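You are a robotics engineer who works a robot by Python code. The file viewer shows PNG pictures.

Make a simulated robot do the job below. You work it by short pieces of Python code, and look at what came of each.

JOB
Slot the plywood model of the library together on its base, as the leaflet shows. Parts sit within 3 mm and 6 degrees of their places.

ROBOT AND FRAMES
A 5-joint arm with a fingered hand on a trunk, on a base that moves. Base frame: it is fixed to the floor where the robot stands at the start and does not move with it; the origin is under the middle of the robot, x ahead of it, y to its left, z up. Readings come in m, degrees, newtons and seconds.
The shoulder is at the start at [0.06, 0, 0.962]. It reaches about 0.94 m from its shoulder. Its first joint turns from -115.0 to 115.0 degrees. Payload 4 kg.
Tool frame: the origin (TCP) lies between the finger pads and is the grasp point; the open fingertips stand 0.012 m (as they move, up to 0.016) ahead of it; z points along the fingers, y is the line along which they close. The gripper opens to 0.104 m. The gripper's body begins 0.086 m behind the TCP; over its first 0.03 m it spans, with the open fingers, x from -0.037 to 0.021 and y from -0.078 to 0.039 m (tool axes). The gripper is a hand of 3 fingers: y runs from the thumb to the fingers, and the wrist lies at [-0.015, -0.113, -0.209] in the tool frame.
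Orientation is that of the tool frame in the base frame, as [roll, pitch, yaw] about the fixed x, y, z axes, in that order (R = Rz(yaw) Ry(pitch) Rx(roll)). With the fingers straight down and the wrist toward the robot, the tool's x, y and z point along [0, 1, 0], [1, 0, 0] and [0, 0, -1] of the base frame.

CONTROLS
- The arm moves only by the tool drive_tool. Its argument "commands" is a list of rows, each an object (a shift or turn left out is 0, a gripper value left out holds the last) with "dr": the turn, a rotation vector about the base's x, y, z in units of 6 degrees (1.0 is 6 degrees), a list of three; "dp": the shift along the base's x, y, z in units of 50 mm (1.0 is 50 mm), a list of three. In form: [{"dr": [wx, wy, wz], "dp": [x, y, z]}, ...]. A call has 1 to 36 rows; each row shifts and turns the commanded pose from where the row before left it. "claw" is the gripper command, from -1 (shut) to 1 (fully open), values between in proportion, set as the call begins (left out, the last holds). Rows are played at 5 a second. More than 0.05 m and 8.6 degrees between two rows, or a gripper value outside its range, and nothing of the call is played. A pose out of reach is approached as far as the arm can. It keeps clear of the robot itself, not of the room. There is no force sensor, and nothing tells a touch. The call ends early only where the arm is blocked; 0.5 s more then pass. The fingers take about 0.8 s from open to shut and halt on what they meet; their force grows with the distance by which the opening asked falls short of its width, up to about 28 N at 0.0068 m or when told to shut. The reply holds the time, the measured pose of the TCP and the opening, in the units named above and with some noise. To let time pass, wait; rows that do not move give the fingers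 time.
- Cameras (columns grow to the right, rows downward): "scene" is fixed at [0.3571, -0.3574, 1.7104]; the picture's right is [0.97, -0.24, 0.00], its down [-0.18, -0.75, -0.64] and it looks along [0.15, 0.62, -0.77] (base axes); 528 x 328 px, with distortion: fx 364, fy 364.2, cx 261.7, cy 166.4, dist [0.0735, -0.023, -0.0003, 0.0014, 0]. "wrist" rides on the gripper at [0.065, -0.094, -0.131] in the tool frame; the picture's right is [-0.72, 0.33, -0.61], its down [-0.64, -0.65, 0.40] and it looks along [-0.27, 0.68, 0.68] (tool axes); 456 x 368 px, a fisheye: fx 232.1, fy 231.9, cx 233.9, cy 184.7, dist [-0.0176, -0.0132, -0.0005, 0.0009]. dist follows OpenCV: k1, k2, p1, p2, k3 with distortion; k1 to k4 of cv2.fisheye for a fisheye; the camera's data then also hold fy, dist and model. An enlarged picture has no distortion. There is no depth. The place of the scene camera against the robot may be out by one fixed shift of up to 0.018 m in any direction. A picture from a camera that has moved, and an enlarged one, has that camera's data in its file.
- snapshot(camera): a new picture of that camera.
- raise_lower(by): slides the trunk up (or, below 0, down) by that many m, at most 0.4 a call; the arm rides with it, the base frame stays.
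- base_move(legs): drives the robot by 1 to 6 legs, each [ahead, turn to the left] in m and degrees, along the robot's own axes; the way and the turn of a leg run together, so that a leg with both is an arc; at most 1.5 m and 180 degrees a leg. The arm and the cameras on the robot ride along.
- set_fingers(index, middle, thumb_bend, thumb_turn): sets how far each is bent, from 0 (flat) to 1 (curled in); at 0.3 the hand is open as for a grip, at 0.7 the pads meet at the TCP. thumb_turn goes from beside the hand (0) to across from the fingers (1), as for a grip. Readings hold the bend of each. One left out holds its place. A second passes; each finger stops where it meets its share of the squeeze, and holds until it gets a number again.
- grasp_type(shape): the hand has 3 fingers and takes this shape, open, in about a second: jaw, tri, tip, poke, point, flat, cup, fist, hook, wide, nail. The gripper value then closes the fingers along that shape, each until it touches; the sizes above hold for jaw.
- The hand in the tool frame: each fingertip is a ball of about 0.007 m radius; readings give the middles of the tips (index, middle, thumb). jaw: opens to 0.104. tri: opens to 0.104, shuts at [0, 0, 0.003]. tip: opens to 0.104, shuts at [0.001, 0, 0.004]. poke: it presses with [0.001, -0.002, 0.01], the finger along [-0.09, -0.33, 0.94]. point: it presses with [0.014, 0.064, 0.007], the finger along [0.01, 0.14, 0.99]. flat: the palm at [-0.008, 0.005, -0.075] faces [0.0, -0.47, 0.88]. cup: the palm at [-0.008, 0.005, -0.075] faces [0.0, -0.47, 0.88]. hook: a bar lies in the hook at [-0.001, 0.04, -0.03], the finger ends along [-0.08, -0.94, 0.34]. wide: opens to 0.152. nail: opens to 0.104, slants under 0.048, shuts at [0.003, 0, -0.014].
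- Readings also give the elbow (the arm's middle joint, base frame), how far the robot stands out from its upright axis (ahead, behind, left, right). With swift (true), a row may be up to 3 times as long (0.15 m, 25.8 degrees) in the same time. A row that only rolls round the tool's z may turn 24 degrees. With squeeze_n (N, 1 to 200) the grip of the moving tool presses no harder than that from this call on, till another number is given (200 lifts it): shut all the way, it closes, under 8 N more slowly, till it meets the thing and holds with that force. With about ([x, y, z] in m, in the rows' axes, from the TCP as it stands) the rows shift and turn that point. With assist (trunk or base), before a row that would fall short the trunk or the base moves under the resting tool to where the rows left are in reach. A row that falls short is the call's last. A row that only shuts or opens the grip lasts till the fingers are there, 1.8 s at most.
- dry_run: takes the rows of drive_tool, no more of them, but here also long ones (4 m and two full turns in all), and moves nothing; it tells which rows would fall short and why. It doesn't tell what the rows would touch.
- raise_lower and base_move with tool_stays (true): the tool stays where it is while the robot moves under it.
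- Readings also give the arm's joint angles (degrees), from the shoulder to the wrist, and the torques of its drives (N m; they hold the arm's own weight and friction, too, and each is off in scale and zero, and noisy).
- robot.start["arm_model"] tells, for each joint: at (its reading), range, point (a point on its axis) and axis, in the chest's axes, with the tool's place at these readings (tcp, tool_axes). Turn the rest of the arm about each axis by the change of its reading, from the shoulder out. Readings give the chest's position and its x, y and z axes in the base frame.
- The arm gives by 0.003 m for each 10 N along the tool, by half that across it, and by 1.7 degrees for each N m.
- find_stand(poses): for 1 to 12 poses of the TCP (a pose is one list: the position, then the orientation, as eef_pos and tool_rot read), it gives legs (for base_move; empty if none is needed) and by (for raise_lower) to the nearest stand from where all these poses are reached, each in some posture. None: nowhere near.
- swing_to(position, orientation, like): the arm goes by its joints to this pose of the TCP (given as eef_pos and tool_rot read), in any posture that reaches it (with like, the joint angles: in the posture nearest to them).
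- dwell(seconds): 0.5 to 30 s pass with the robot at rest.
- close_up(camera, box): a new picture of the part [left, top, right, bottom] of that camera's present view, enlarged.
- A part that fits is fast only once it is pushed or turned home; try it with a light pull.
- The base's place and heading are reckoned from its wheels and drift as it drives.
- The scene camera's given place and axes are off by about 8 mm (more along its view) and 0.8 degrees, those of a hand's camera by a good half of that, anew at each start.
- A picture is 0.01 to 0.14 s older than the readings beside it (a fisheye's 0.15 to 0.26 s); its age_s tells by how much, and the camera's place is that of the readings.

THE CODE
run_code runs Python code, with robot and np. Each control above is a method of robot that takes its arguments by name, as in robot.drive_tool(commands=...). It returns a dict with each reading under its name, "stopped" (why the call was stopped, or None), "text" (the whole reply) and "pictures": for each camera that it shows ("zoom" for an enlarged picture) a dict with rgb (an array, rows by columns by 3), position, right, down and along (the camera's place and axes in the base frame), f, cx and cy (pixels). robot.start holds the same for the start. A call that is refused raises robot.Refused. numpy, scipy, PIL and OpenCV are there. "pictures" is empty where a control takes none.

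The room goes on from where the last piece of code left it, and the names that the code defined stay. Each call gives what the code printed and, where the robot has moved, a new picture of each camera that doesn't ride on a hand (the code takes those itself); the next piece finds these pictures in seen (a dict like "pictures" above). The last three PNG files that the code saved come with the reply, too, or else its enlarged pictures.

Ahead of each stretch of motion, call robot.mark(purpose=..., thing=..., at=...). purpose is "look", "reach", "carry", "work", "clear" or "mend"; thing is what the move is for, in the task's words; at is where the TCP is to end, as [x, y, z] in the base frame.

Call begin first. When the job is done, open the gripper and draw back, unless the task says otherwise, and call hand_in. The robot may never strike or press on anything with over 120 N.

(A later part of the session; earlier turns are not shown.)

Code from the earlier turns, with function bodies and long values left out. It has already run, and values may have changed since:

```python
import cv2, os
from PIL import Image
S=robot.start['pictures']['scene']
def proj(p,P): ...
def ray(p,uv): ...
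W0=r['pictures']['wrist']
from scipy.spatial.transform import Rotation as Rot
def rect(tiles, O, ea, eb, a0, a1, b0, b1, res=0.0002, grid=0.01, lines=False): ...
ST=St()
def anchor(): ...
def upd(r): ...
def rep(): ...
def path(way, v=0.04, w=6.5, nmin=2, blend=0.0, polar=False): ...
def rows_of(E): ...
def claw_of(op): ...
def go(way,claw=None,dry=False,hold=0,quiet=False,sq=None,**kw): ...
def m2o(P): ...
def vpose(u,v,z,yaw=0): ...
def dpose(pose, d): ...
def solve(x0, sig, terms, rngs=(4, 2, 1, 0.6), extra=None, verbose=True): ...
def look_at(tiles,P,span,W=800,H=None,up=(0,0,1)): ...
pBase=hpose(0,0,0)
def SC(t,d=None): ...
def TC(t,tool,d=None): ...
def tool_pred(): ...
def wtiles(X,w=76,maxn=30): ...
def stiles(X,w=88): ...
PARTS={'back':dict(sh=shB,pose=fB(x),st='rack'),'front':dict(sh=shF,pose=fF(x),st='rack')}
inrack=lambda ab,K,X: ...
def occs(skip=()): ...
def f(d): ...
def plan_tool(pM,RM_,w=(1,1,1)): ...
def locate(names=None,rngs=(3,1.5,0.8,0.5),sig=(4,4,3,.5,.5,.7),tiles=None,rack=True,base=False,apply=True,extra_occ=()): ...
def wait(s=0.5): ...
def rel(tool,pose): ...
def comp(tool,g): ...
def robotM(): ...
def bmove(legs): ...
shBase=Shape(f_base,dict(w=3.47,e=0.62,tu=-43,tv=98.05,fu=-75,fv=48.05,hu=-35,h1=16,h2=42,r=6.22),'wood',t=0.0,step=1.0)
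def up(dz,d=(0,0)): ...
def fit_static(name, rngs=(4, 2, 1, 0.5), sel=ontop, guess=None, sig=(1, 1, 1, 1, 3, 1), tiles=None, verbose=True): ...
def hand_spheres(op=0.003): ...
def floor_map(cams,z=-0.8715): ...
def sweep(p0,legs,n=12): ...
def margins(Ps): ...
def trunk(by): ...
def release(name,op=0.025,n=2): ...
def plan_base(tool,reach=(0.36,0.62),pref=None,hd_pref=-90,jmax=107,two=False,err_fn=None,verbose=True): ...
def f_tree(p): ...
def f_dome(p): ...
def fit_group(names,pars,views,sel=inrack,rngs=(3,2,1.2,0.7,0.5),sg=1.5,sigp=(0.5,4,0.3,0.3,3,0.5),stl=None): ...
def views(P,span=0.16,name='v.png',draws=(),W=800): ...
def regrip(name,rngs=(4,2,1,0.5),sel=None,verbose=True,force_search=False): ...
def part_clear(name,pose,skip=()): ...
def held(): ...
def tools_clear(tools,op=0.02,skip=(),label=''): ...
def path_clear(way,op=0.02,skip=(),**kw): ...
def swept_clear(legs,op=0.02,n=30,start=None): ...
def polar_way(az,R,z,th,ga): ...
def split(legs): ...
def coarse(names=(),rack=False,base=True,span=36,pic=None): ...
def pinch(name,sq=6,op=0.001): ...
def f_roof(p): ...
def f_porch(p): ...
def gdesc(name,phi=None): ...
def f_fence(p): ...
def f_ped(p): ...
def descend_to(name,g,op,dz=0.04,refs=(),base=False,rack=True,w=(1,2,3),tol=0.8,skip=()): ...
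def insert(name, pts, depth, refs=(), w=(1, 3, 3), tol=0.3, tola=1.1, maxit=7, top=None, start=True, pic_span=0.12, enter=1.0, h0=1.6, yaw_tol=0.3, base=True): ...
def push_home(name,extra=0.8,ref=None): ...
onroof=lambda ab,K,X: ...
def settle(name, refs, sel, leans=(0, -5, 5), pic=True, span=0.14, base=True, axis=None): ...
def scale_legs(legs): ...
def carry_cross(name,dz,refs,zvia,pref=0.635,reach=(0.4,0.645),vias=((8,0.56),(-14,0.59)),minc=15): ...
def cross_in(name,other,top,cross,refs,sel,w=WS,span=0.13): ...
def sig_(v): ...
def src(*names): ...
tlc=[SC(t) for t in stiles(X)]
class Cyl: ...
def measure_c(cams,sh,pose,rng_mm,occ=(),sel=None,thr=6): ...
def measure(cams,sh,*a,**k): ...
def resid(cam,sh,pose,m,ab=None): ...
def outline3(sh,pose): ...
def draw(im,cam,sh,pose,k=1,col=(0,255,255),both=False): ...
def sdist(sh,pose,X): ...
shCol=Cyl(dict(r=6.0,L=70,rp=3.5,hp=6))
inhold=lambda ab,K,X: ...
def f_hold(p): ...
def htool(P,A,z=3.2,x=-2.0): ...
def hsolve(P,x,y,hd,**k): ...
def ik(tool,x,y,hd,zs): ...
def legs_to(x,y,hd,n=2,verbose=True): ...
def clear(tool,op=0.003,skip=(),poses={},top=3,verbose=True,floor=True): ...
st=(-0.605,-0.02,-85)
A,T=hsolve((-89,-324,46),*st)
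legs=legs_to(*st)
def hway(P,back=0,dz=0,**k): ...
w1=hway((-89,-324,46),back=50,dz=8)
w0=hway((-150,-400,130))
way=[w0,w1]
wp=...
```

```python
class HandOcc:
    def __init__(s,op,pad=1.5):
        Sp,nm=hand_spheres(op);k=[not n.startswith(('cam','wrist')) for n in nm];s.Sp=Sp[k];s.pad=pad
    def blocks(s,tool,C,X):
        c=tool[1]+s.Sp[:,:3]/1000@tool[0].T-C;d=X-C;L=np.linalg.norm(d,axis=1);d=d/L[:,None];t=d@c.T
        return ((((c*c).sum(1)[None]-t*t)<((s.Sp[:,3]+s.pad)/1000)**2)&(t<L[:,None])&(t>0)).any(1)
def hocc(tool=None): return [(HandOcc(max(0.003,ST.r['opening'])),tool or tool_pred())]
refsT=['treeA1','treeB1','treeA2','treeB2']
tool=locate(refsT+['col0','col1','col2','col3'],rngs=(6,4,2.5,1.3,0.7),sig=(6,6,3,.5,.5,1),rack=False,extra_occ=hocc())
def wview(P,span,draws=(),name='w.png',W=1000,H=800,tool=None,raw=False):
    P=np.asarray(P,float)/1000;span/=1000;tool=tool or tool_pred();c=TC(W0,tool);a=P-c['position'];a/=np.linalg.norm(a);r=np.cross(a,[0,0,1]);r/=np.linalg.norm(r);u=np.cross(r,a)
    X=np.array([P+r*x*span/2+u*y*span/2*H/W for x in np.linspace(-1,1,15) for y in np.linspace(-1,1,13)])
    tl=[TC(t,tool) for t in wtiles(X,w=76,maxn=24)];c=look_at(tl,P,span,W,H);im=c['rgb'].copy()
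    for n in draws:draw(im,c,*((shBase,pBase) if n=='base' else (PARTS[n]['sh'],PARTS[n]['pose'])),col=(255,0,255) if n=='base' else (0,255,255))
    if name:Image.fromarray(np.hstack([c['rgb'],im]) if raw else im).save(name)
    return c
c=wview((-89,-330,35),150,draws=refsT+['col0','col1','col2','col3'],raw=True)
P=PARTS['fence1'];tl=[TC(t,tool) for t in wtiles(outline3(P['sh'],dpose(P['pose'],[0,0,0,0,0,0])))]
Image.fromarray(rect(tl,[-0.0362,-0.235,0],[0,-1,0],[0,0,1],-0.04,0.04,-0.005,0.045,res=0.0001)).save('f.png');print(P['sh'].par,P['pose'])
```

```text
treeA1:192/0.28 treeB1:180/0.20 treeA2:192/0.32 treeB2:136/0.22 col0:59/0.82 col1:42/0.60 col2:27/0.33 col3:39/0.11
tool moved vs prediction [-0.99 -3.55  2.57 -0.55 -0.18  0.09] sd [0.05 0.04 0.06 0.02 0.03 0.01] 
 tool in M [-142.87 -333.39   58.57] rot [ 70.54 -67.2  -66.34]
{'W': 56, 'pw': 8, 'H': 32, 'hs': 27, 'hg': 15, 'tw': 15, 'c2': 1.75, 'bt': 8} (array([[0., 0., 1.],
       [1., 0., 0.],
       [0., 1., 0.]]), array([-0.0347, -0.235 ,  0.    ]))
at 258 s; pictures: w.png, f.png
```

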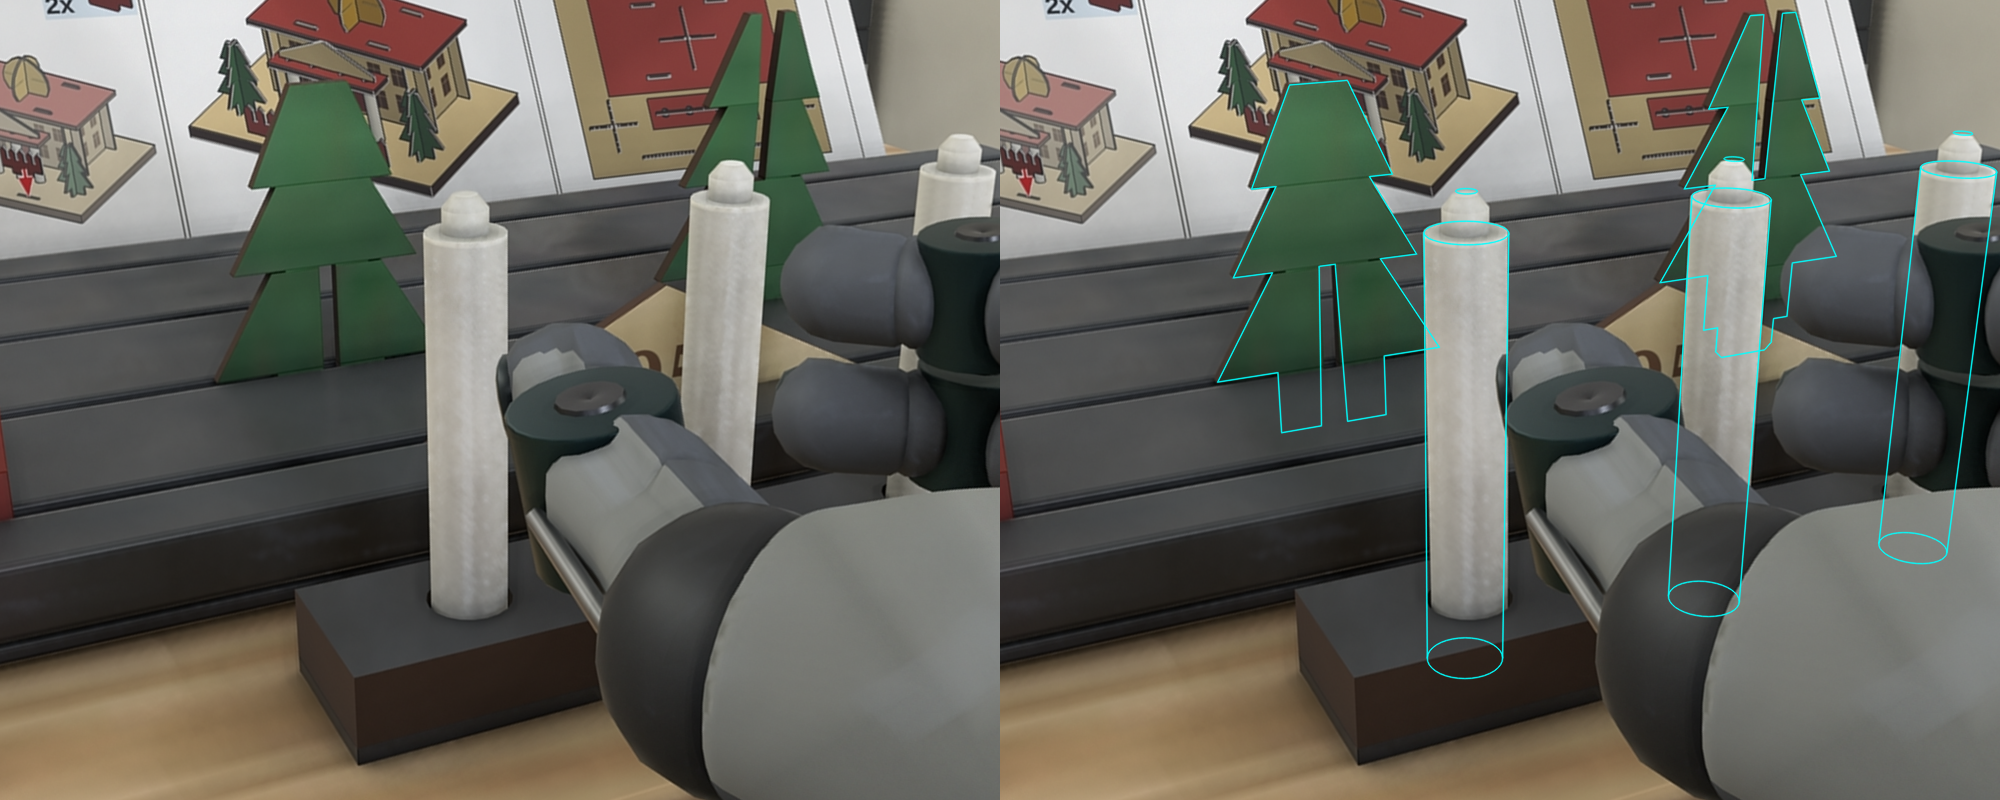

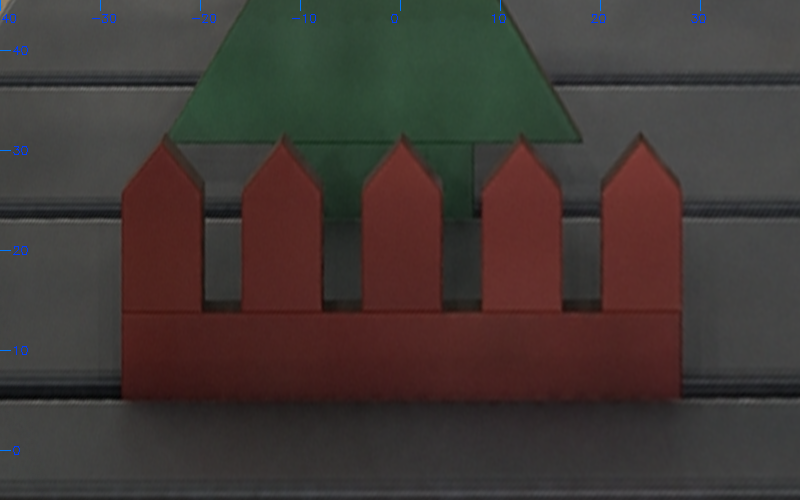

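```python
def colpose(p0,x,h=0.010):
    c=p0[1]+p0[0][:,1]*h;R=Rot.from_rotvec(np.radians([x[3],x[4],0])).as_matrix();return (R@p0[0],c+np.asarray(x[:3])/1000+R@(p0[1]-c))
def cdesc(n,pose=None):
    p=pose or PARTS[n]['pose'];ax=p[0][:,1];top=p[1]+ax*shCol.par['L']/1000
    return '%s foot %s shoulder %s lean(u,v) %s'%(n,(p[1]*1000).round(2),(top*1000).round(2),np.degrees(ax[:2]).round(2))
tool=tool_pred();cols=['col0','col1','col2','col3']
wt=[TC(t,tool) for t in wtiles(np.vstack([outline3(shCol,PARTS[n]['pose']) for n in cols]))]
for n in cols:
    p0=PARTS[n]['pose'];pp=lambda x:colpose(p0,x)
    T=[dict(name='s',tiles=tlc,cam=lambda x,t:t,sh=shCol,pose=pp,sel=inhold,occ=occs([n])),dict(name='w',tiles=wt,cam=lambda x,t:t,sh=shCol,pose=pp,sel=inhold,occ=occs([n])+hocc())]
    x,sd=solve(np.zeros(5),[1,1,2,2,2],T,rngs=(1.5,0.8,0.5));PARTS[n]['pose']=pp(x);print(cdesc(n),sd.round(2))
PARTS['fence1']['pose']=vpose(-34.7,-235.2,-1);fit_static('fence1',sel=inrack,rngs=(1.5,0.8),sig=(0.3,1,1,0.3,2,0.3))
print(ST.r['fingertips'],ST.r['opening'])
```

```text
s:84/0.14 w:68/0.07
col0 foot [ -89.42 -324.46   -8.1 ] shoulder [ -89.48 -324.33   61.9 ] lean(u,v) [-0.05  0.11] [0.12 0.07 0.06 0.1  0.17]
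s:86/0.13 w:40/0.07
col1 foot [ -89.42 -368.51   -7.98] shoulder [ -89.36 -368.46   62.02] lean(u,v) [0.05 0.04] [0.11 0.17 0.05 0.22 0.16]
s:86/0.07 w:25/0.09
col2 foot [ -89.38 -412.53   -7.95] shoulder [ -89.29 -412.49   62.05] lean(u,v) [0.08 0.03] [0.26 0.6  0.06 0.63 0.28]
s:86/0.06 w:34/0.07
col3 foot [ -89.28 -456.55   -7.92] shoulder [ -89.25 -456.47   62.08] lean(u,v) [0.02 0.06] [0.22 0.45 0.06 0.49 0.25]
fence1:182/0.08
fence1 moved [ 0.05 -0.06  0.07 -0.07  0.17  0.09] sd [0.22 0.52 0.72 0.26 0.49 0.14]
[[0.0057, 0.0186, 0.0038], [-0.0105, 0.0175, 0.0039], [0.0002, -0.0188, 0.0032]] 0.021
at 258 s; pictures: 2089_zoom.png, 2090_zoom.png, 2091_zoom.png
```

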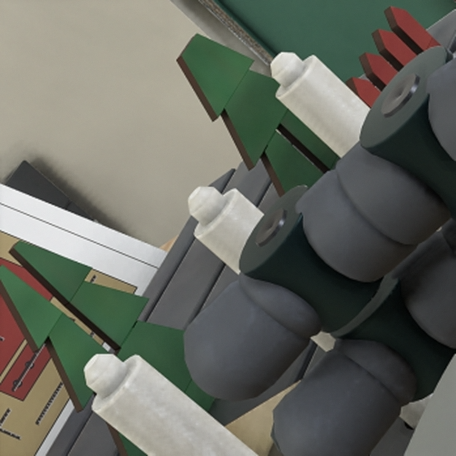

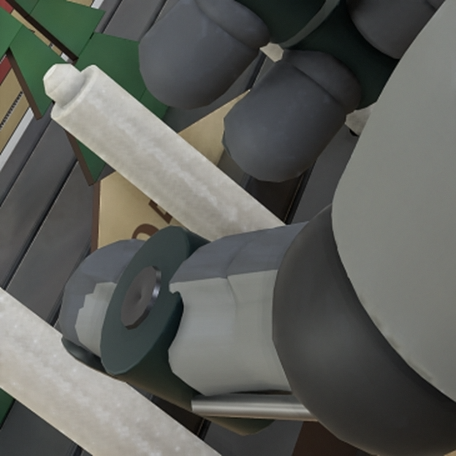

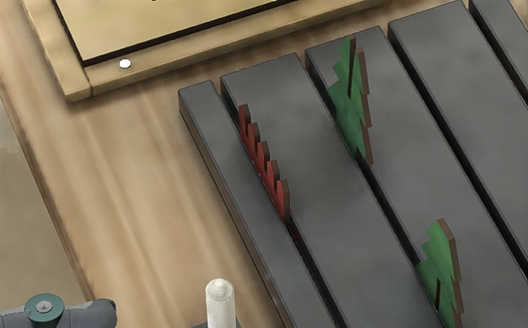

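```python
def colP(n,z):
    p=PARTS[n]['pose'];ax=p[0][:,1];return (p[1]+ax*(z/1000-p[1][2])/ax[2])*1000
def col_reach(n,z=48,back=14):
    P=colP(n,z);way=[hway(P,back=back,z=3.4),hway(P,z=3.4)]
    if path_clear(way,0.022,skip=[n],blend=0.008)<2:raise RuntimeError('too close')
    go(way,v=0.018,blend=0.008,quiet=True);wait()
def col_check(n,others):
    tool=locate(refsT+others+[n],rngs=(2,1,0.5),sig=(2,2,2,.4,.4,.5),rack=False,extra_occ=hocc())
    g=rel(tool,PARTS[n]['pose']);ax=g[0][:,1];q=g[1]+ax*(-0.002-g[1][0])/ax[0]
    print('column in tool at x=-2:',(q*1000).round(2),'axis',np.degrees(ax[1:]).round(2),ST.r['fingertips']);return tool,q
col_reach('col0');tool,q=col_check('col0',['col1','col2','col3']);c=wview((-89,-330,35),130,draws=cols,raw=True)
```

```text
arm path hand clearance (7.1, [-93.0, -325.0, 50.0]) part None largest u -93
treeA1:216/0.21 treeB1:158/0.21 treeA2:177/0.39 treeB2:57/0.31 col1:9/2.17 col2:26/0.16 col3:45/0.17 col0:36/0.27
tool moved vs prediction [ 0.04 -0.02 -0.72  0.19  0.27 -0.02] sd [0.04 0.03 0.04 0.02 0.03 0.01] 
 tool in M [ -92.8  -324.78   49.28] rot [ 72.35 -63.91 -64.47]
column in tool at x=-2: [-2.   -0.01  3.37] axis [-0.33 -0.29] [[0.0057, 0.0186, 0.0038], [-0.0105, 0.0175, 0.0039], [0.0002, -0.0188, 0.0032]]
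at 260 s; pictures: scene, w.png
```

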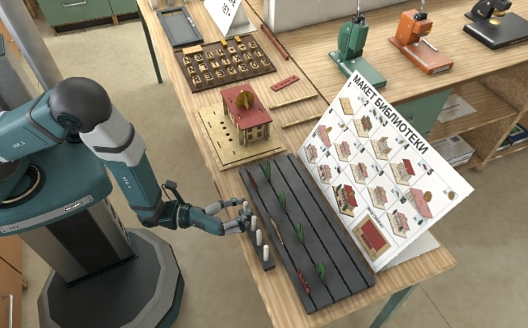

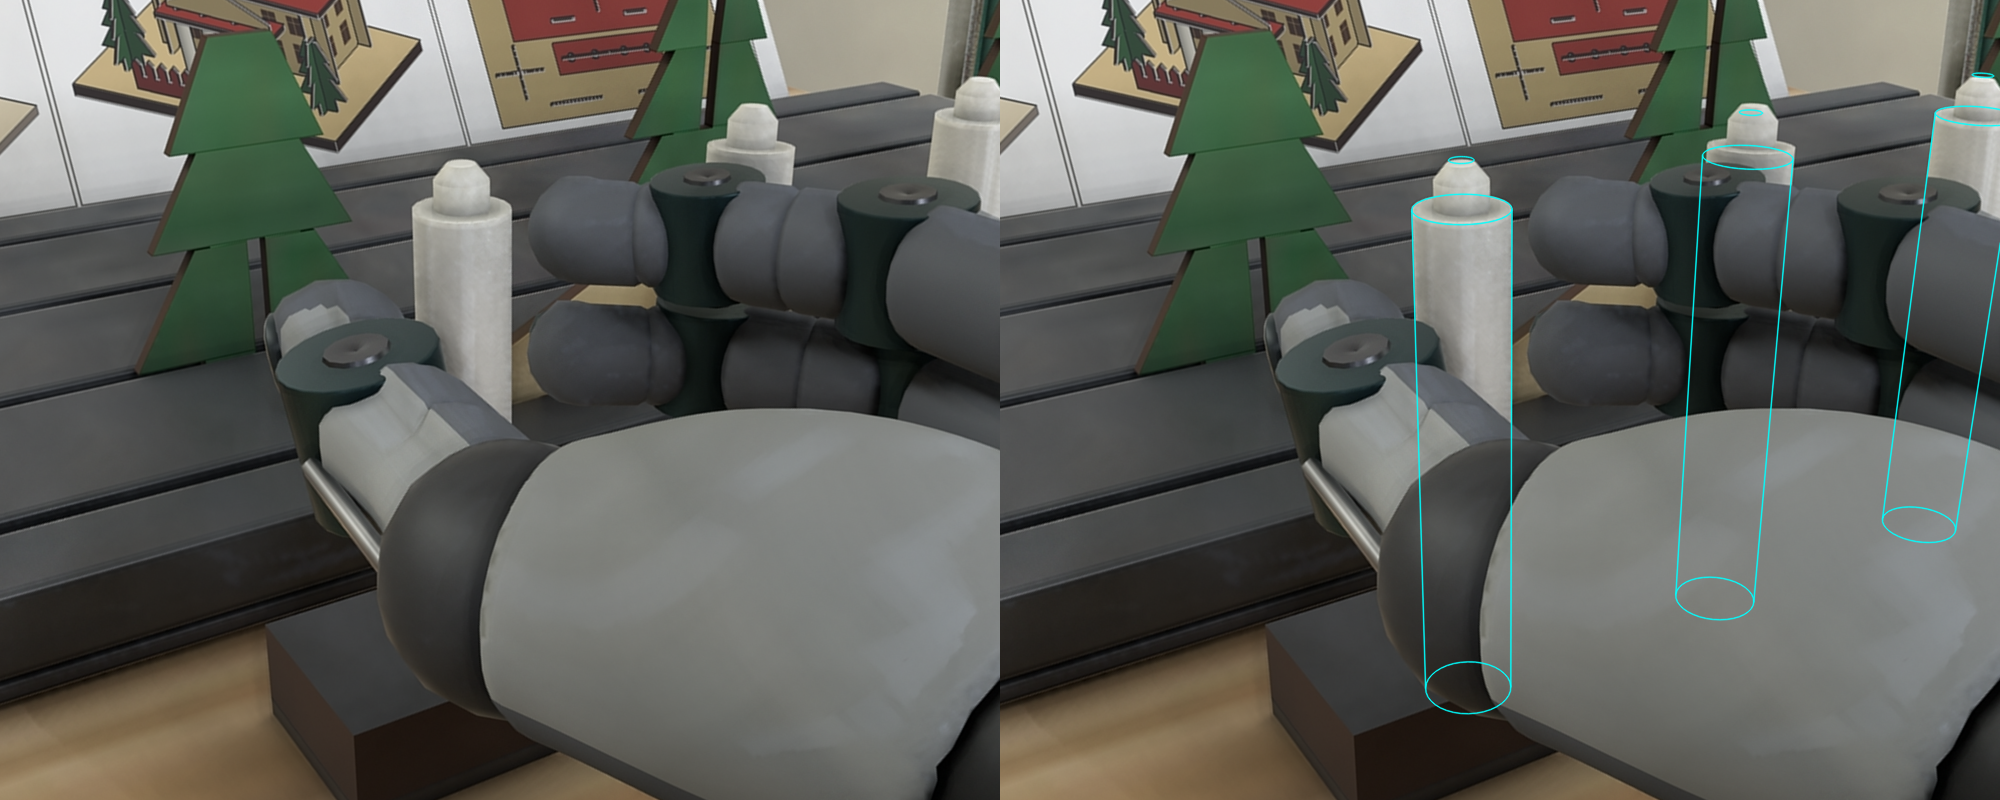

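```python
X=np.array([[u,v,z] for u in(-0.13,-0.11,-0.09,-0.07) for v in np.linspace(-0.40,-0.29,6) for z in (0.0,0.03,0.07)])
tl=[SC(t) for t in stiles(X)]
c=look_at(tl,[-0.095,-0.345,0.04],0.13,1000,1000);im=c['rgb'].copy()
for n in cols:draw(im,c,shCol,PARTS[n]['pose'],col=(255,0,0))
tool=tool_pred();Sp,nm=hand_spheres(0.021)
for s_,n_ in list(zip(Sp,nm))[::3]:
    if n_.startswith(('index','thumb','middle')):
        Xs=tool[1]+tool[0]@s_[:3]/1000;uv=proj(c,Xs)[0];cv2.circle(im,tuple(int(a) for a in uv),int(s_[3]/1000*c['f']/((Xs-c['position'])@c['along'])),(0,255,255),1)
Image.fromarray(np.hstack([c['rgb'],im])).save('s.png')
```

```text
at 260 s; pictures: s.png
```

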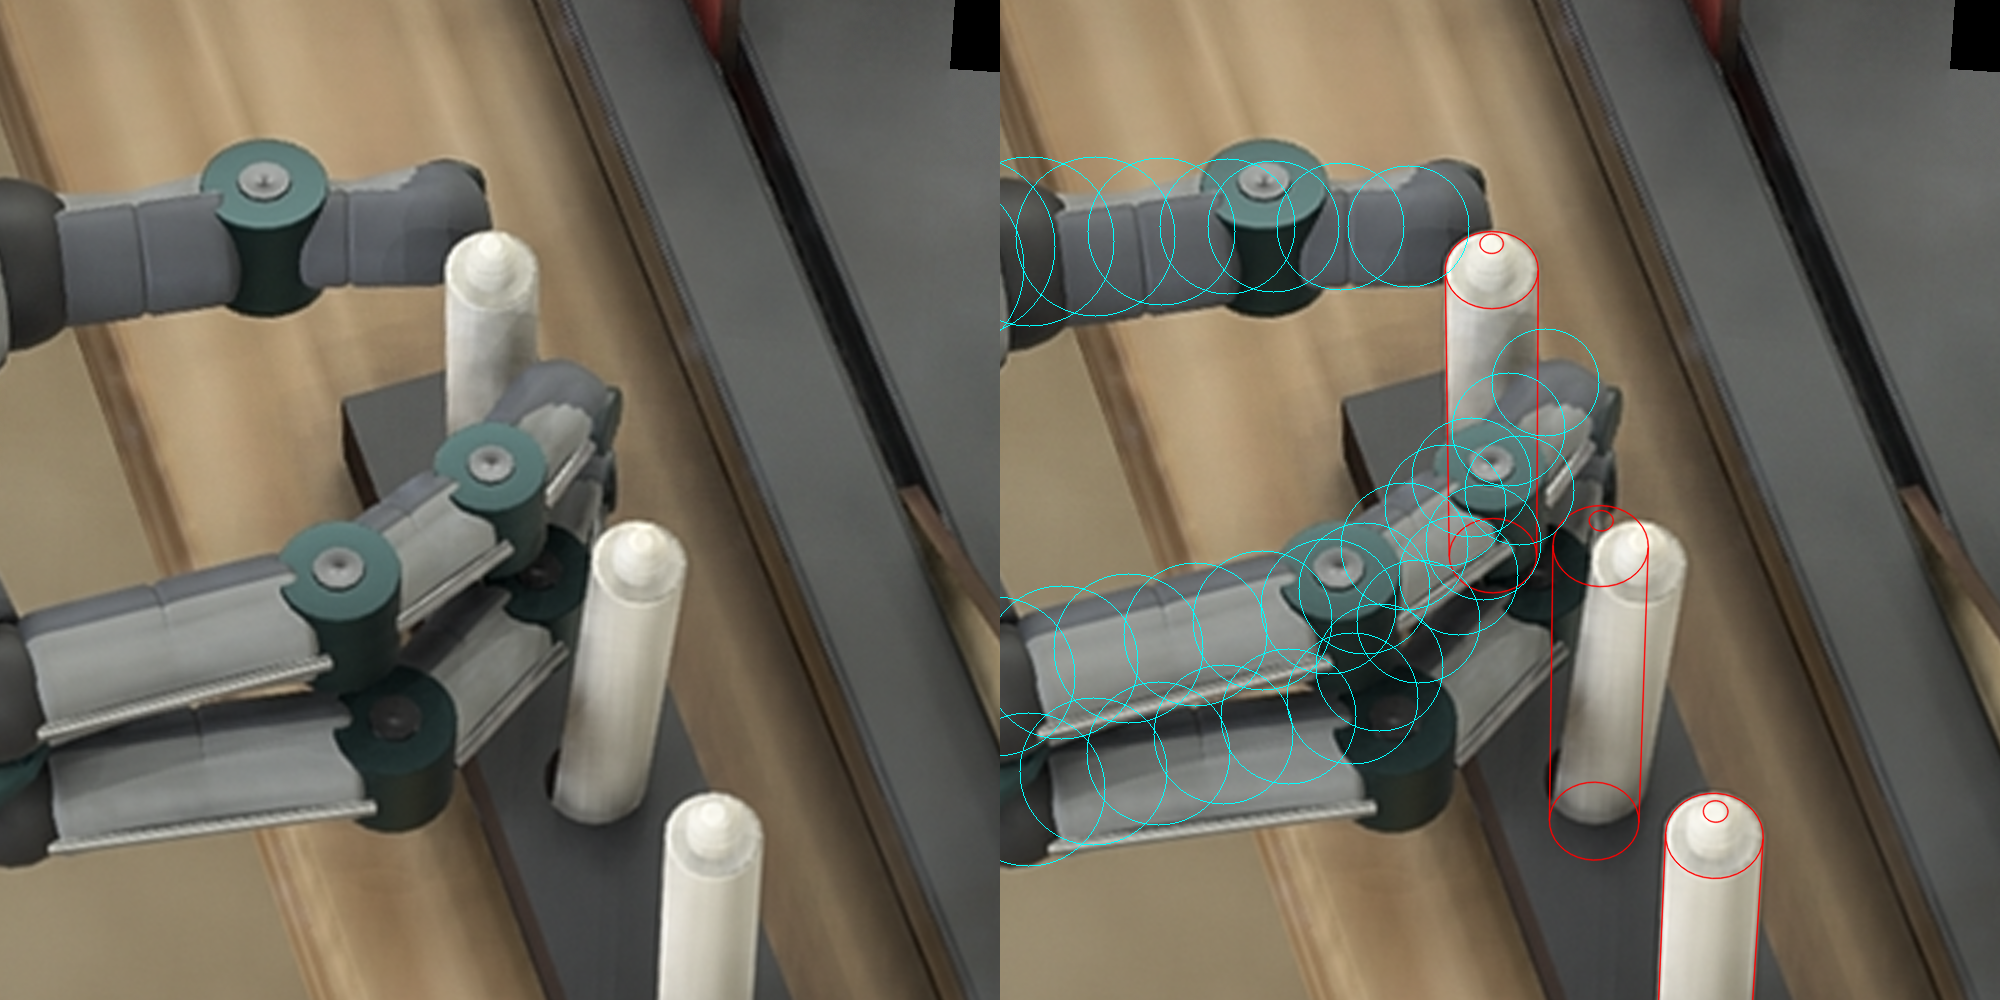

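```python
cs_=c;cw=wview((-89,-330,35),130,name=None);tool=tool_pred()
def tri2(obs):
    A=np.zeros((3,3));b=np.zeros(3)
    for c_,uv in obs:
        d=ray(c_,uv)[0];M=np.eye(3)-np.outer(d,d);A+=M;b+=M@c_['position']
    X=np.linalg.solve(A,b);return X,[np.linalg.norm(np.cross(X-c_['position'],ray(c_,uv)[0]))*1000 for c_,uv in obs]
inT=lambda X:((X-tool[1])@tool[0]*1000).round(1)
for nm_,a,b in[('thumbIP',(264,181),(356,349)),('iDIP',(491,462),(706,177)),('iPIP',(339,567),(908,192))]:
    X,e=tri2([(cs_,a),(cw,b)]);print(nm_,inT(X),np.round(e,2))
def onx(uv,x):
    d=ray(cs_,uv)[0];n=tool[0][:,0];s=((tool[1]+n*x/1000-cs_['position'])@n)/(d@n);return inT(cs_['position']+s*d)
for x in(-3,-5,-7):print(x,'mDIP',onx((540,572),x),'mPIP',onx((394,718),x))
print('thumb tip outline',[onx(p,0).tolist() for p in[(490,215),(445,160),(400,175),(440,285),(330,185),(70,205),(20,180),(20,360)]])
print('index outline',[onx(p,6).tolist() for p in[(620,400),(570,362),(610,440),(515,385),(580,470)]])
print('middle outline',[onx(p,-12).tolist() for p in[(615,480),(603,530),(565,655),(460,760),(372,808),(52,850)]])
print(ST.r['bend'])
```

```text
thumbIP [  8.1 -27.9 -16.6] [0.01 0.01]
iDIP [14.6 27.8 -9.7] [0.1 0.1]
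iPIP [ 17.   35.3 -34.1] [0.05 0.05]
-3 mDIP [-3.  35.4 -6.1] mPIP [ -3.   47.3 -32.1]
-5 mDIP [-5.  34.3 -5.6] mPIP [ -5.   46.2 -31.6]
-7 mDIP [-7.  33.2 -5.1] mPIP [ -7.   45.2 -31.2]
thumb tip outline [[-0.0, -15.7, 10.4], [0.0, -26.1, 8.7], [-0.0, -26.4, 2.2], [-0.0, -8.3, -0.2], [-0.0, -28.8, -6.8], [0.0, -40.2, -39.3], [0.0, -46.6, -43.7], [-0.0, -20.4, -54.7]]
index outline [[6.0, 21.1, 11.8], [6.0, 13.2, 8.4], [6.0, 26.1, 8.0], [6.0, 13.4, 0.5], [6.0, 28.6, 2.6]]
middle outline [[-12.0, 21.8, 11.1], [-12.0, 28.1, 6.4], [-12.0, 43.1, -6.1], [-12.0, 51.7, -24.9], [-12.0, 53.4, -38.0], [-12.0, 42.0, -77.3]]
[0.62, 0.61, 0.62, 1.0]
at 260 s; pictures: 2135_zoom.png, 2136_zoom.png, 2137_zoom.png
```

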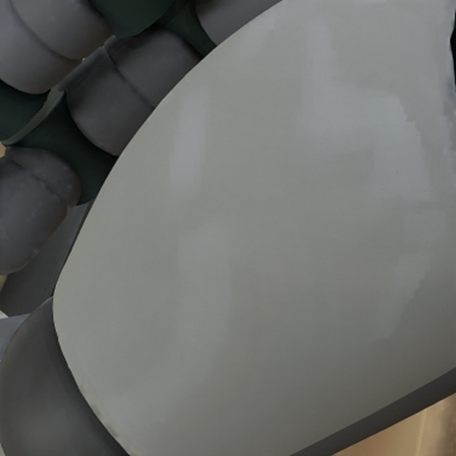

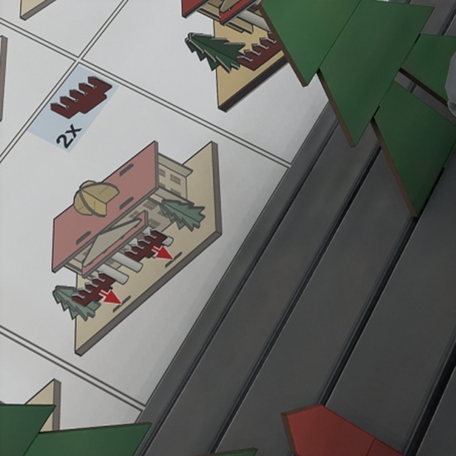

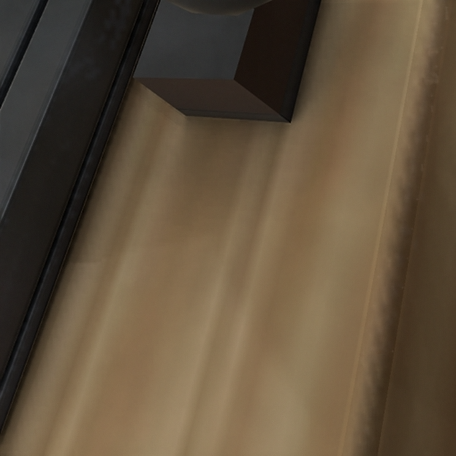

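```python
def hand_spheres(op=0.003):
    e=(op*1000-21)/2
    ch={'index':[(5.7,18.4+e,3.8,7.2),(7,27.8+.75*e,-9.7-.15*e,7.5),(8.5,35.3+.45*e,-34.1-.1*e,8.2),(10,28,-78,10)],
        'middle':[(-10.6,17.7+e,3.9,7.2),(-11.5,35+.75*e,-6-.15*e,7.6),(-13.5,46.5+.45*e,-32-.1*e,8.4),(-20,32,-78,10)],
        'thumb':[(0.3,-18.7-e,3,7.7),(0,-27.9-.75*e,-16.6,8.4),(1,-33-.4*e,-46,10),(2,-37-.3*e,-57,14.5),(5,-32,-92,19)],
        'palmA':[(9,26,-84,13),(6,-12,-106,16),(0,-45,-125,22)],'palmB':[(-24,28,-84,13),(-22,-12,-106,16),(-20,-45,-125,22)],
        'wrist':[(-15,-62,-141,37),(-15,-85,-172,40),(-15,-113,-209,43)],'cam':[(68,-102,-139,20),(30,-85,-150,15)]}
    out=[];nm=[]
    for k,c in ch.items():
        c=np.array(c,float)
        for i,(a,b) in enumerate(zip(c[:-1],c[1:])):
            n=int(np.linalg.norm(b[:3]-a[:3])/3)+2;out.append(a+(b-a)*np.linspace(0,1,n)[:,None]);nm+=['%s%d'%(k,i)]*n
    return np.vstack(out),nm
pinch('col0',sq=6,op=0.006)
X=np.array([[u,v,z] for u in(-0.13,-0.11,-0.09,-0.07) for v in np.linspace(-0.40,-0.29,6) for z in (0.0,0.03,0.07)])
tl=[SC(t) for t in stiles(X)];c=look_at(tl,[-0.095,-0.345,0.04],0.13,1000,800);im=c['rgb'].copy()
for n in cols:draw(im,c,shCol,PARTS[n]['pose'],col=(255,0,0))
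cw=wview((-89,-330,35),130,name=None);im2=cw['rgb'].copy()
for n in cols:draw(im2,cw,shCol,PARTS[n]['pose'])
Image.fromarray(np.hstack([im,im2])).save('s.png')
```

```text
pinched 0.0094 [0.67, 0.67, 0.67, 1.0] [[0.0062, 0.0122, 0.0041], [-0.0113, 0.0121, 0.0032], [0.0003, -0.0103, 0.0033]]
at 262 s; pictures: scene, s.png
```

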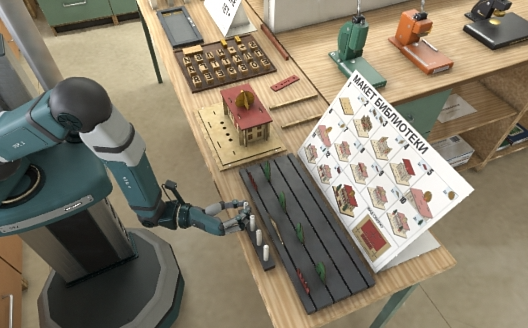

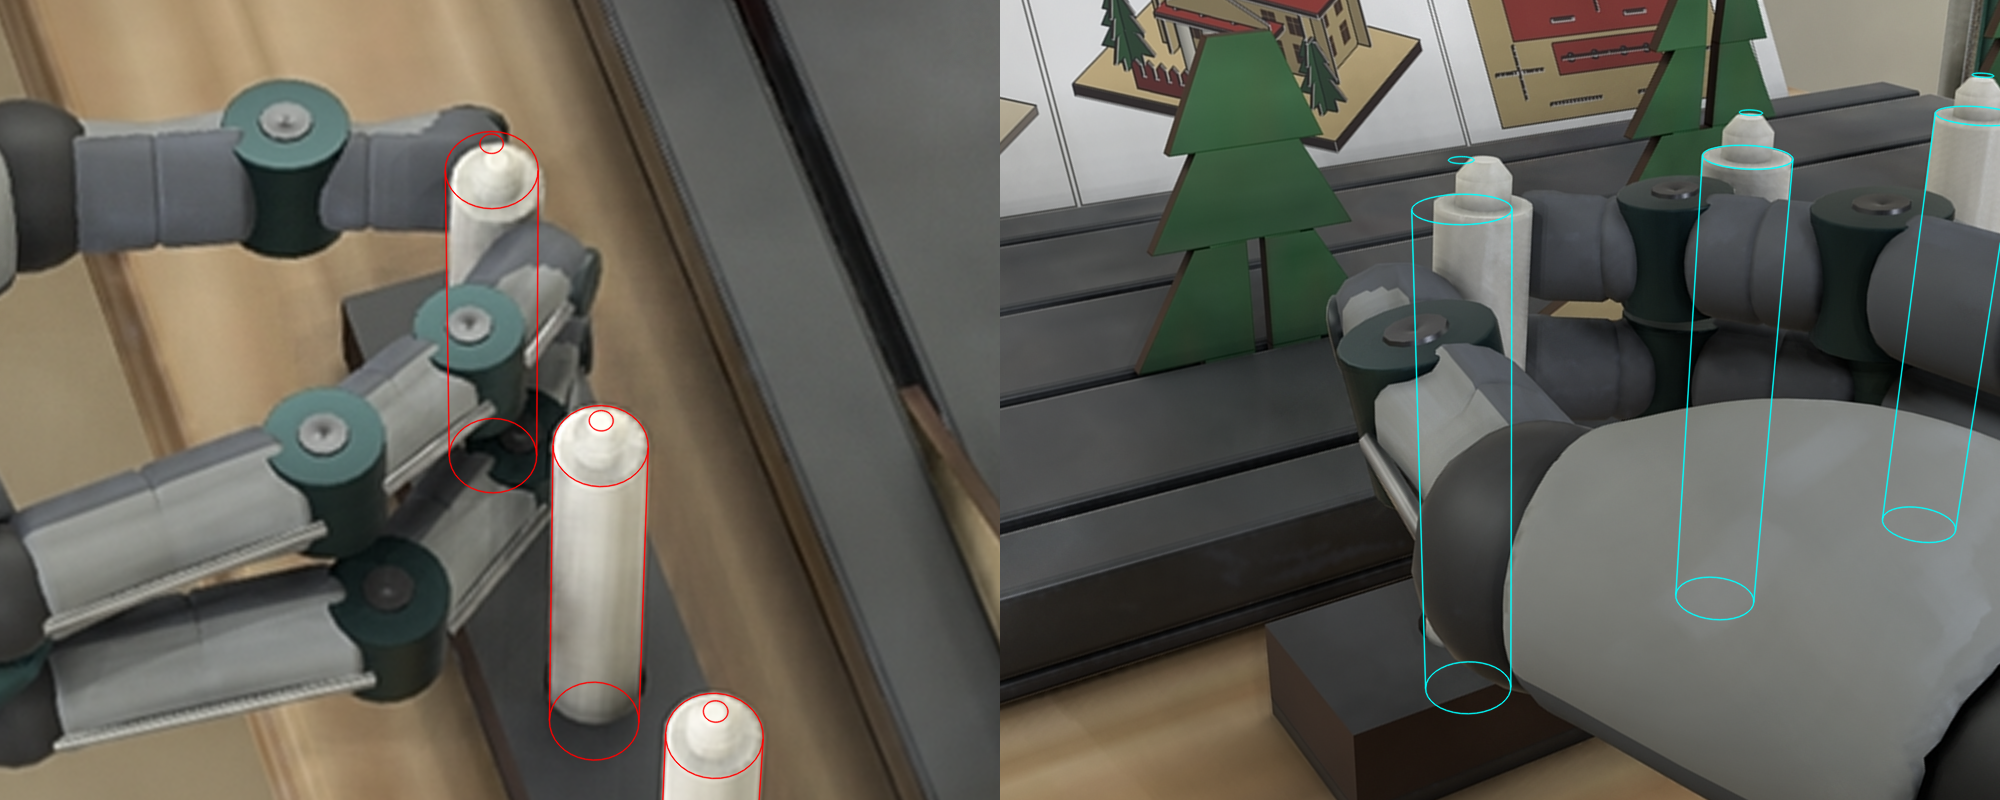

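```python
def col_carry(n,lift=22,back=16,zt=68):
    g=PARTS[n]['goal'][1]*1000;robot.mark(purpose='carry',thing='column',at=[float(a) for a in m2o([g[0]/1000,g[1]/1000,0.049])])
    z0=tool_pred()[1][2]*1000
    way=[up(lift),hway((-92,-230,z0+lift+2)),hway((-82,g[1]-55,zt+2)),hway((g[0],g[1],zt-2),back=back,z=3.4)]
    if path_clear(way,0.0095,skip=[n],blend=0.01)<0.0:raise RuntimeError('too close')
    E=np.vstack([path(way[:1],v=0.012)[:-1]]) 
    p0=(ST.p,ST.th,ST.ga);ST.p=way[0][0]-[0,0,0.003];E2=path(way[1:],v=0.035,blend=0.03);ST.p=p0[0]
    E=np.vstack([np.r_[ST.p+[0,0,z/1000],ST.th,ST.ga] for z in(3,9,15,lift-2)]+[E2]);run(E)
def run(E,hold=0,claw=None,**kw):
    rows,p,R=rows_of(E);rows+=[{'dp':[0,0,0]}]*hold;d=robot.dry_run(commands=rows)
    if 'every row is in reach' not in d['text']:print(d['text']);raise RuntimeError('not in reach')
    a={} if claw is None else {'claw':claw}
    r=upd(robot.drive_tool(commands=rows,**a,**kw));ST.p,ST.R,ST.th,ST.ga=p,R,E[-1,3],E[-1,4];rep()
    if r.get('stopped'):anchor()
col_carry('col0');wait()
tool=locate(['front','sideR','roof'],rngs=(4,2.5,1.3,0.7),rack=False,base=True,extra_occ=hocc())
PARTS['col0']['pose']=comp(tool,PARTS['col0']['grip'])
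cw=wview((-42,30,40),140,draws=['col0','base','front'],raw=True)
X=np.array([[u,v,z] for u in(-0.08,-0.05,-0.02) for v in np.linspace(-0.02,0.08,4) for z in (0.0,0.04,0.09)])
tl=[SC(t) for t in stiles(X)];c=look_at(tl,[-0.042,0.03,0.04],0.13,900,900);im=c['rgb'].copy();draw(im,c,shCol,PARTS['col0']['pose'],col=(255,0,0));Image.fromarray(np.hstack([c['rgb'],im])).save('s.png')
```

```text
arm path hand clearance (-0.4, [-93.0, -325.0, 54.0]) part (25.3, 'roof', [-49.0, 28.0, 68.0]) largest u -49
Traceback (most recent call last):
  File "code110", line 15, in <module>
    col_carry('col0');wait()
    ~~~~~~~~~^^^^^^^^
  File "code110", line 5, in col_carry
    if path_clear(way,0.0095,skip=[n],blend=0.01)<0.0:raise RuntimeError('too close')
                                                      ^^^^^^^^^^^^^^^^^^^^^^^^^^^^^^^
RuntimeError: too close
at 262 s; pictures: none, as the robot has not moved
```

```python
def col_carry(n,lift=22,back=16,zt=68,minc=1.0):
    g=PARTS[n]['goal'][1]*1000;robot.mark(purpose='carry',thing='column',at=[float(a) for a in m2o([g[0]/1000,g[1]/1000,0.049])])
    z0=tool_pred()[1][2]*1000
    way=[up(lift)]+VIA(n,z0+lift)+[hway((-82,g[1]-55,zt+2)),hway((g[0],g[1],zt-2),back=back,z=3.4)]
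    if path_clear(way,0.0095,skip=[n],blend=0.01)<minc:raise RuntimeError('too close')
    p0=ST.p.copy();ST.p=way[0][0]-[0,0,0.002];E2=path(way[1:],v=0.035,blend=0.03);ST.p=p0
    E=np.vstack([np.r_[ST.p+[0,0,z/1000],ST.th,ST.ga] for z in(3,8,14,lift-2)]+[E2]);run(E)
VIA=lambda n,z:[hway((-92,-230,z+2))]
col_carry('col0',minc=-1);wait()
tool=locate(['front','sideR','roof'],rngs=(4,2.5,1.3,0.7),rack=False,base=True,extra_occ=hocc())
PARTS['col0']['pose']=comp(tool,PARTS['col0']['grip'])
cw=wview((-42,30,40),140,draws=['col0','base','front'],raw=True)
def sview(P,span,draws=(),name='s.png',W=900,H=900,raw=True):
    P=np.asarray(P,float)/1000;span/=1000;c=SC(S);a=P-c['position'];a/=np.linalg.norm(a);r=np.cross(a,[0,0,1]);r/=np.linalg.norm(r);u=np.cross(r,a)
    X=np.array([P+r*x*span/2+u*y*span/2*H/W for x in np.linspace(-1,1,9) for y in np.linspace(-1,1,9)])
    c=look_at([SC(t) for t in stiles(X)],P,span,W,H);im=c['rgb'].copy()
    for n in draws:draw(im,c,*((shBase,pBase) if n=='base' else (PARTS[n]['sh'],PARTS[n]['pose'])),col=(255,0,255) if n=='base' else (0,0,255))
    if name:Image.fromarray(np.hstack([c['rgb'],im]) if raw else im).save(name)
    return c
c=sview((-42,30,40),130,['col0','base'])
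```

```text
arm path hand clearance (-0.4, [-93.0, -325.0, 54.0]) part (25.3, 'roof', [-49.0, 28.0, 68.0]) largest u -49
t 265.1 p [0.4272 0.4639 0.9382] dp(mm) [-0.9   1.35 -3.99] dR [-0.22 -0.49  0.32] open 0.0088 J [-92.3, 47.6, 130.5, -89.1, 89.6] tq [-0.08, -18.59, -2.35, -0.92, -0.23] chest [-0.1218, 0.3681, 1.0717]
front:79/1.63 sideR:8/1.15 roof:360/0.17 base:174/0.34
tool moved vs prediction [-0.77  0.07 -2.13 -0.18 -0.48 -0.21] sd [0.03 0.06 0.03 0.01 0.02 0.04] 
 tool in M [-49.64  28.51  65.87] rot [ 84.57 -36.87 -36.05]
at 266 s; pictures: scene, w.png, s.png
```

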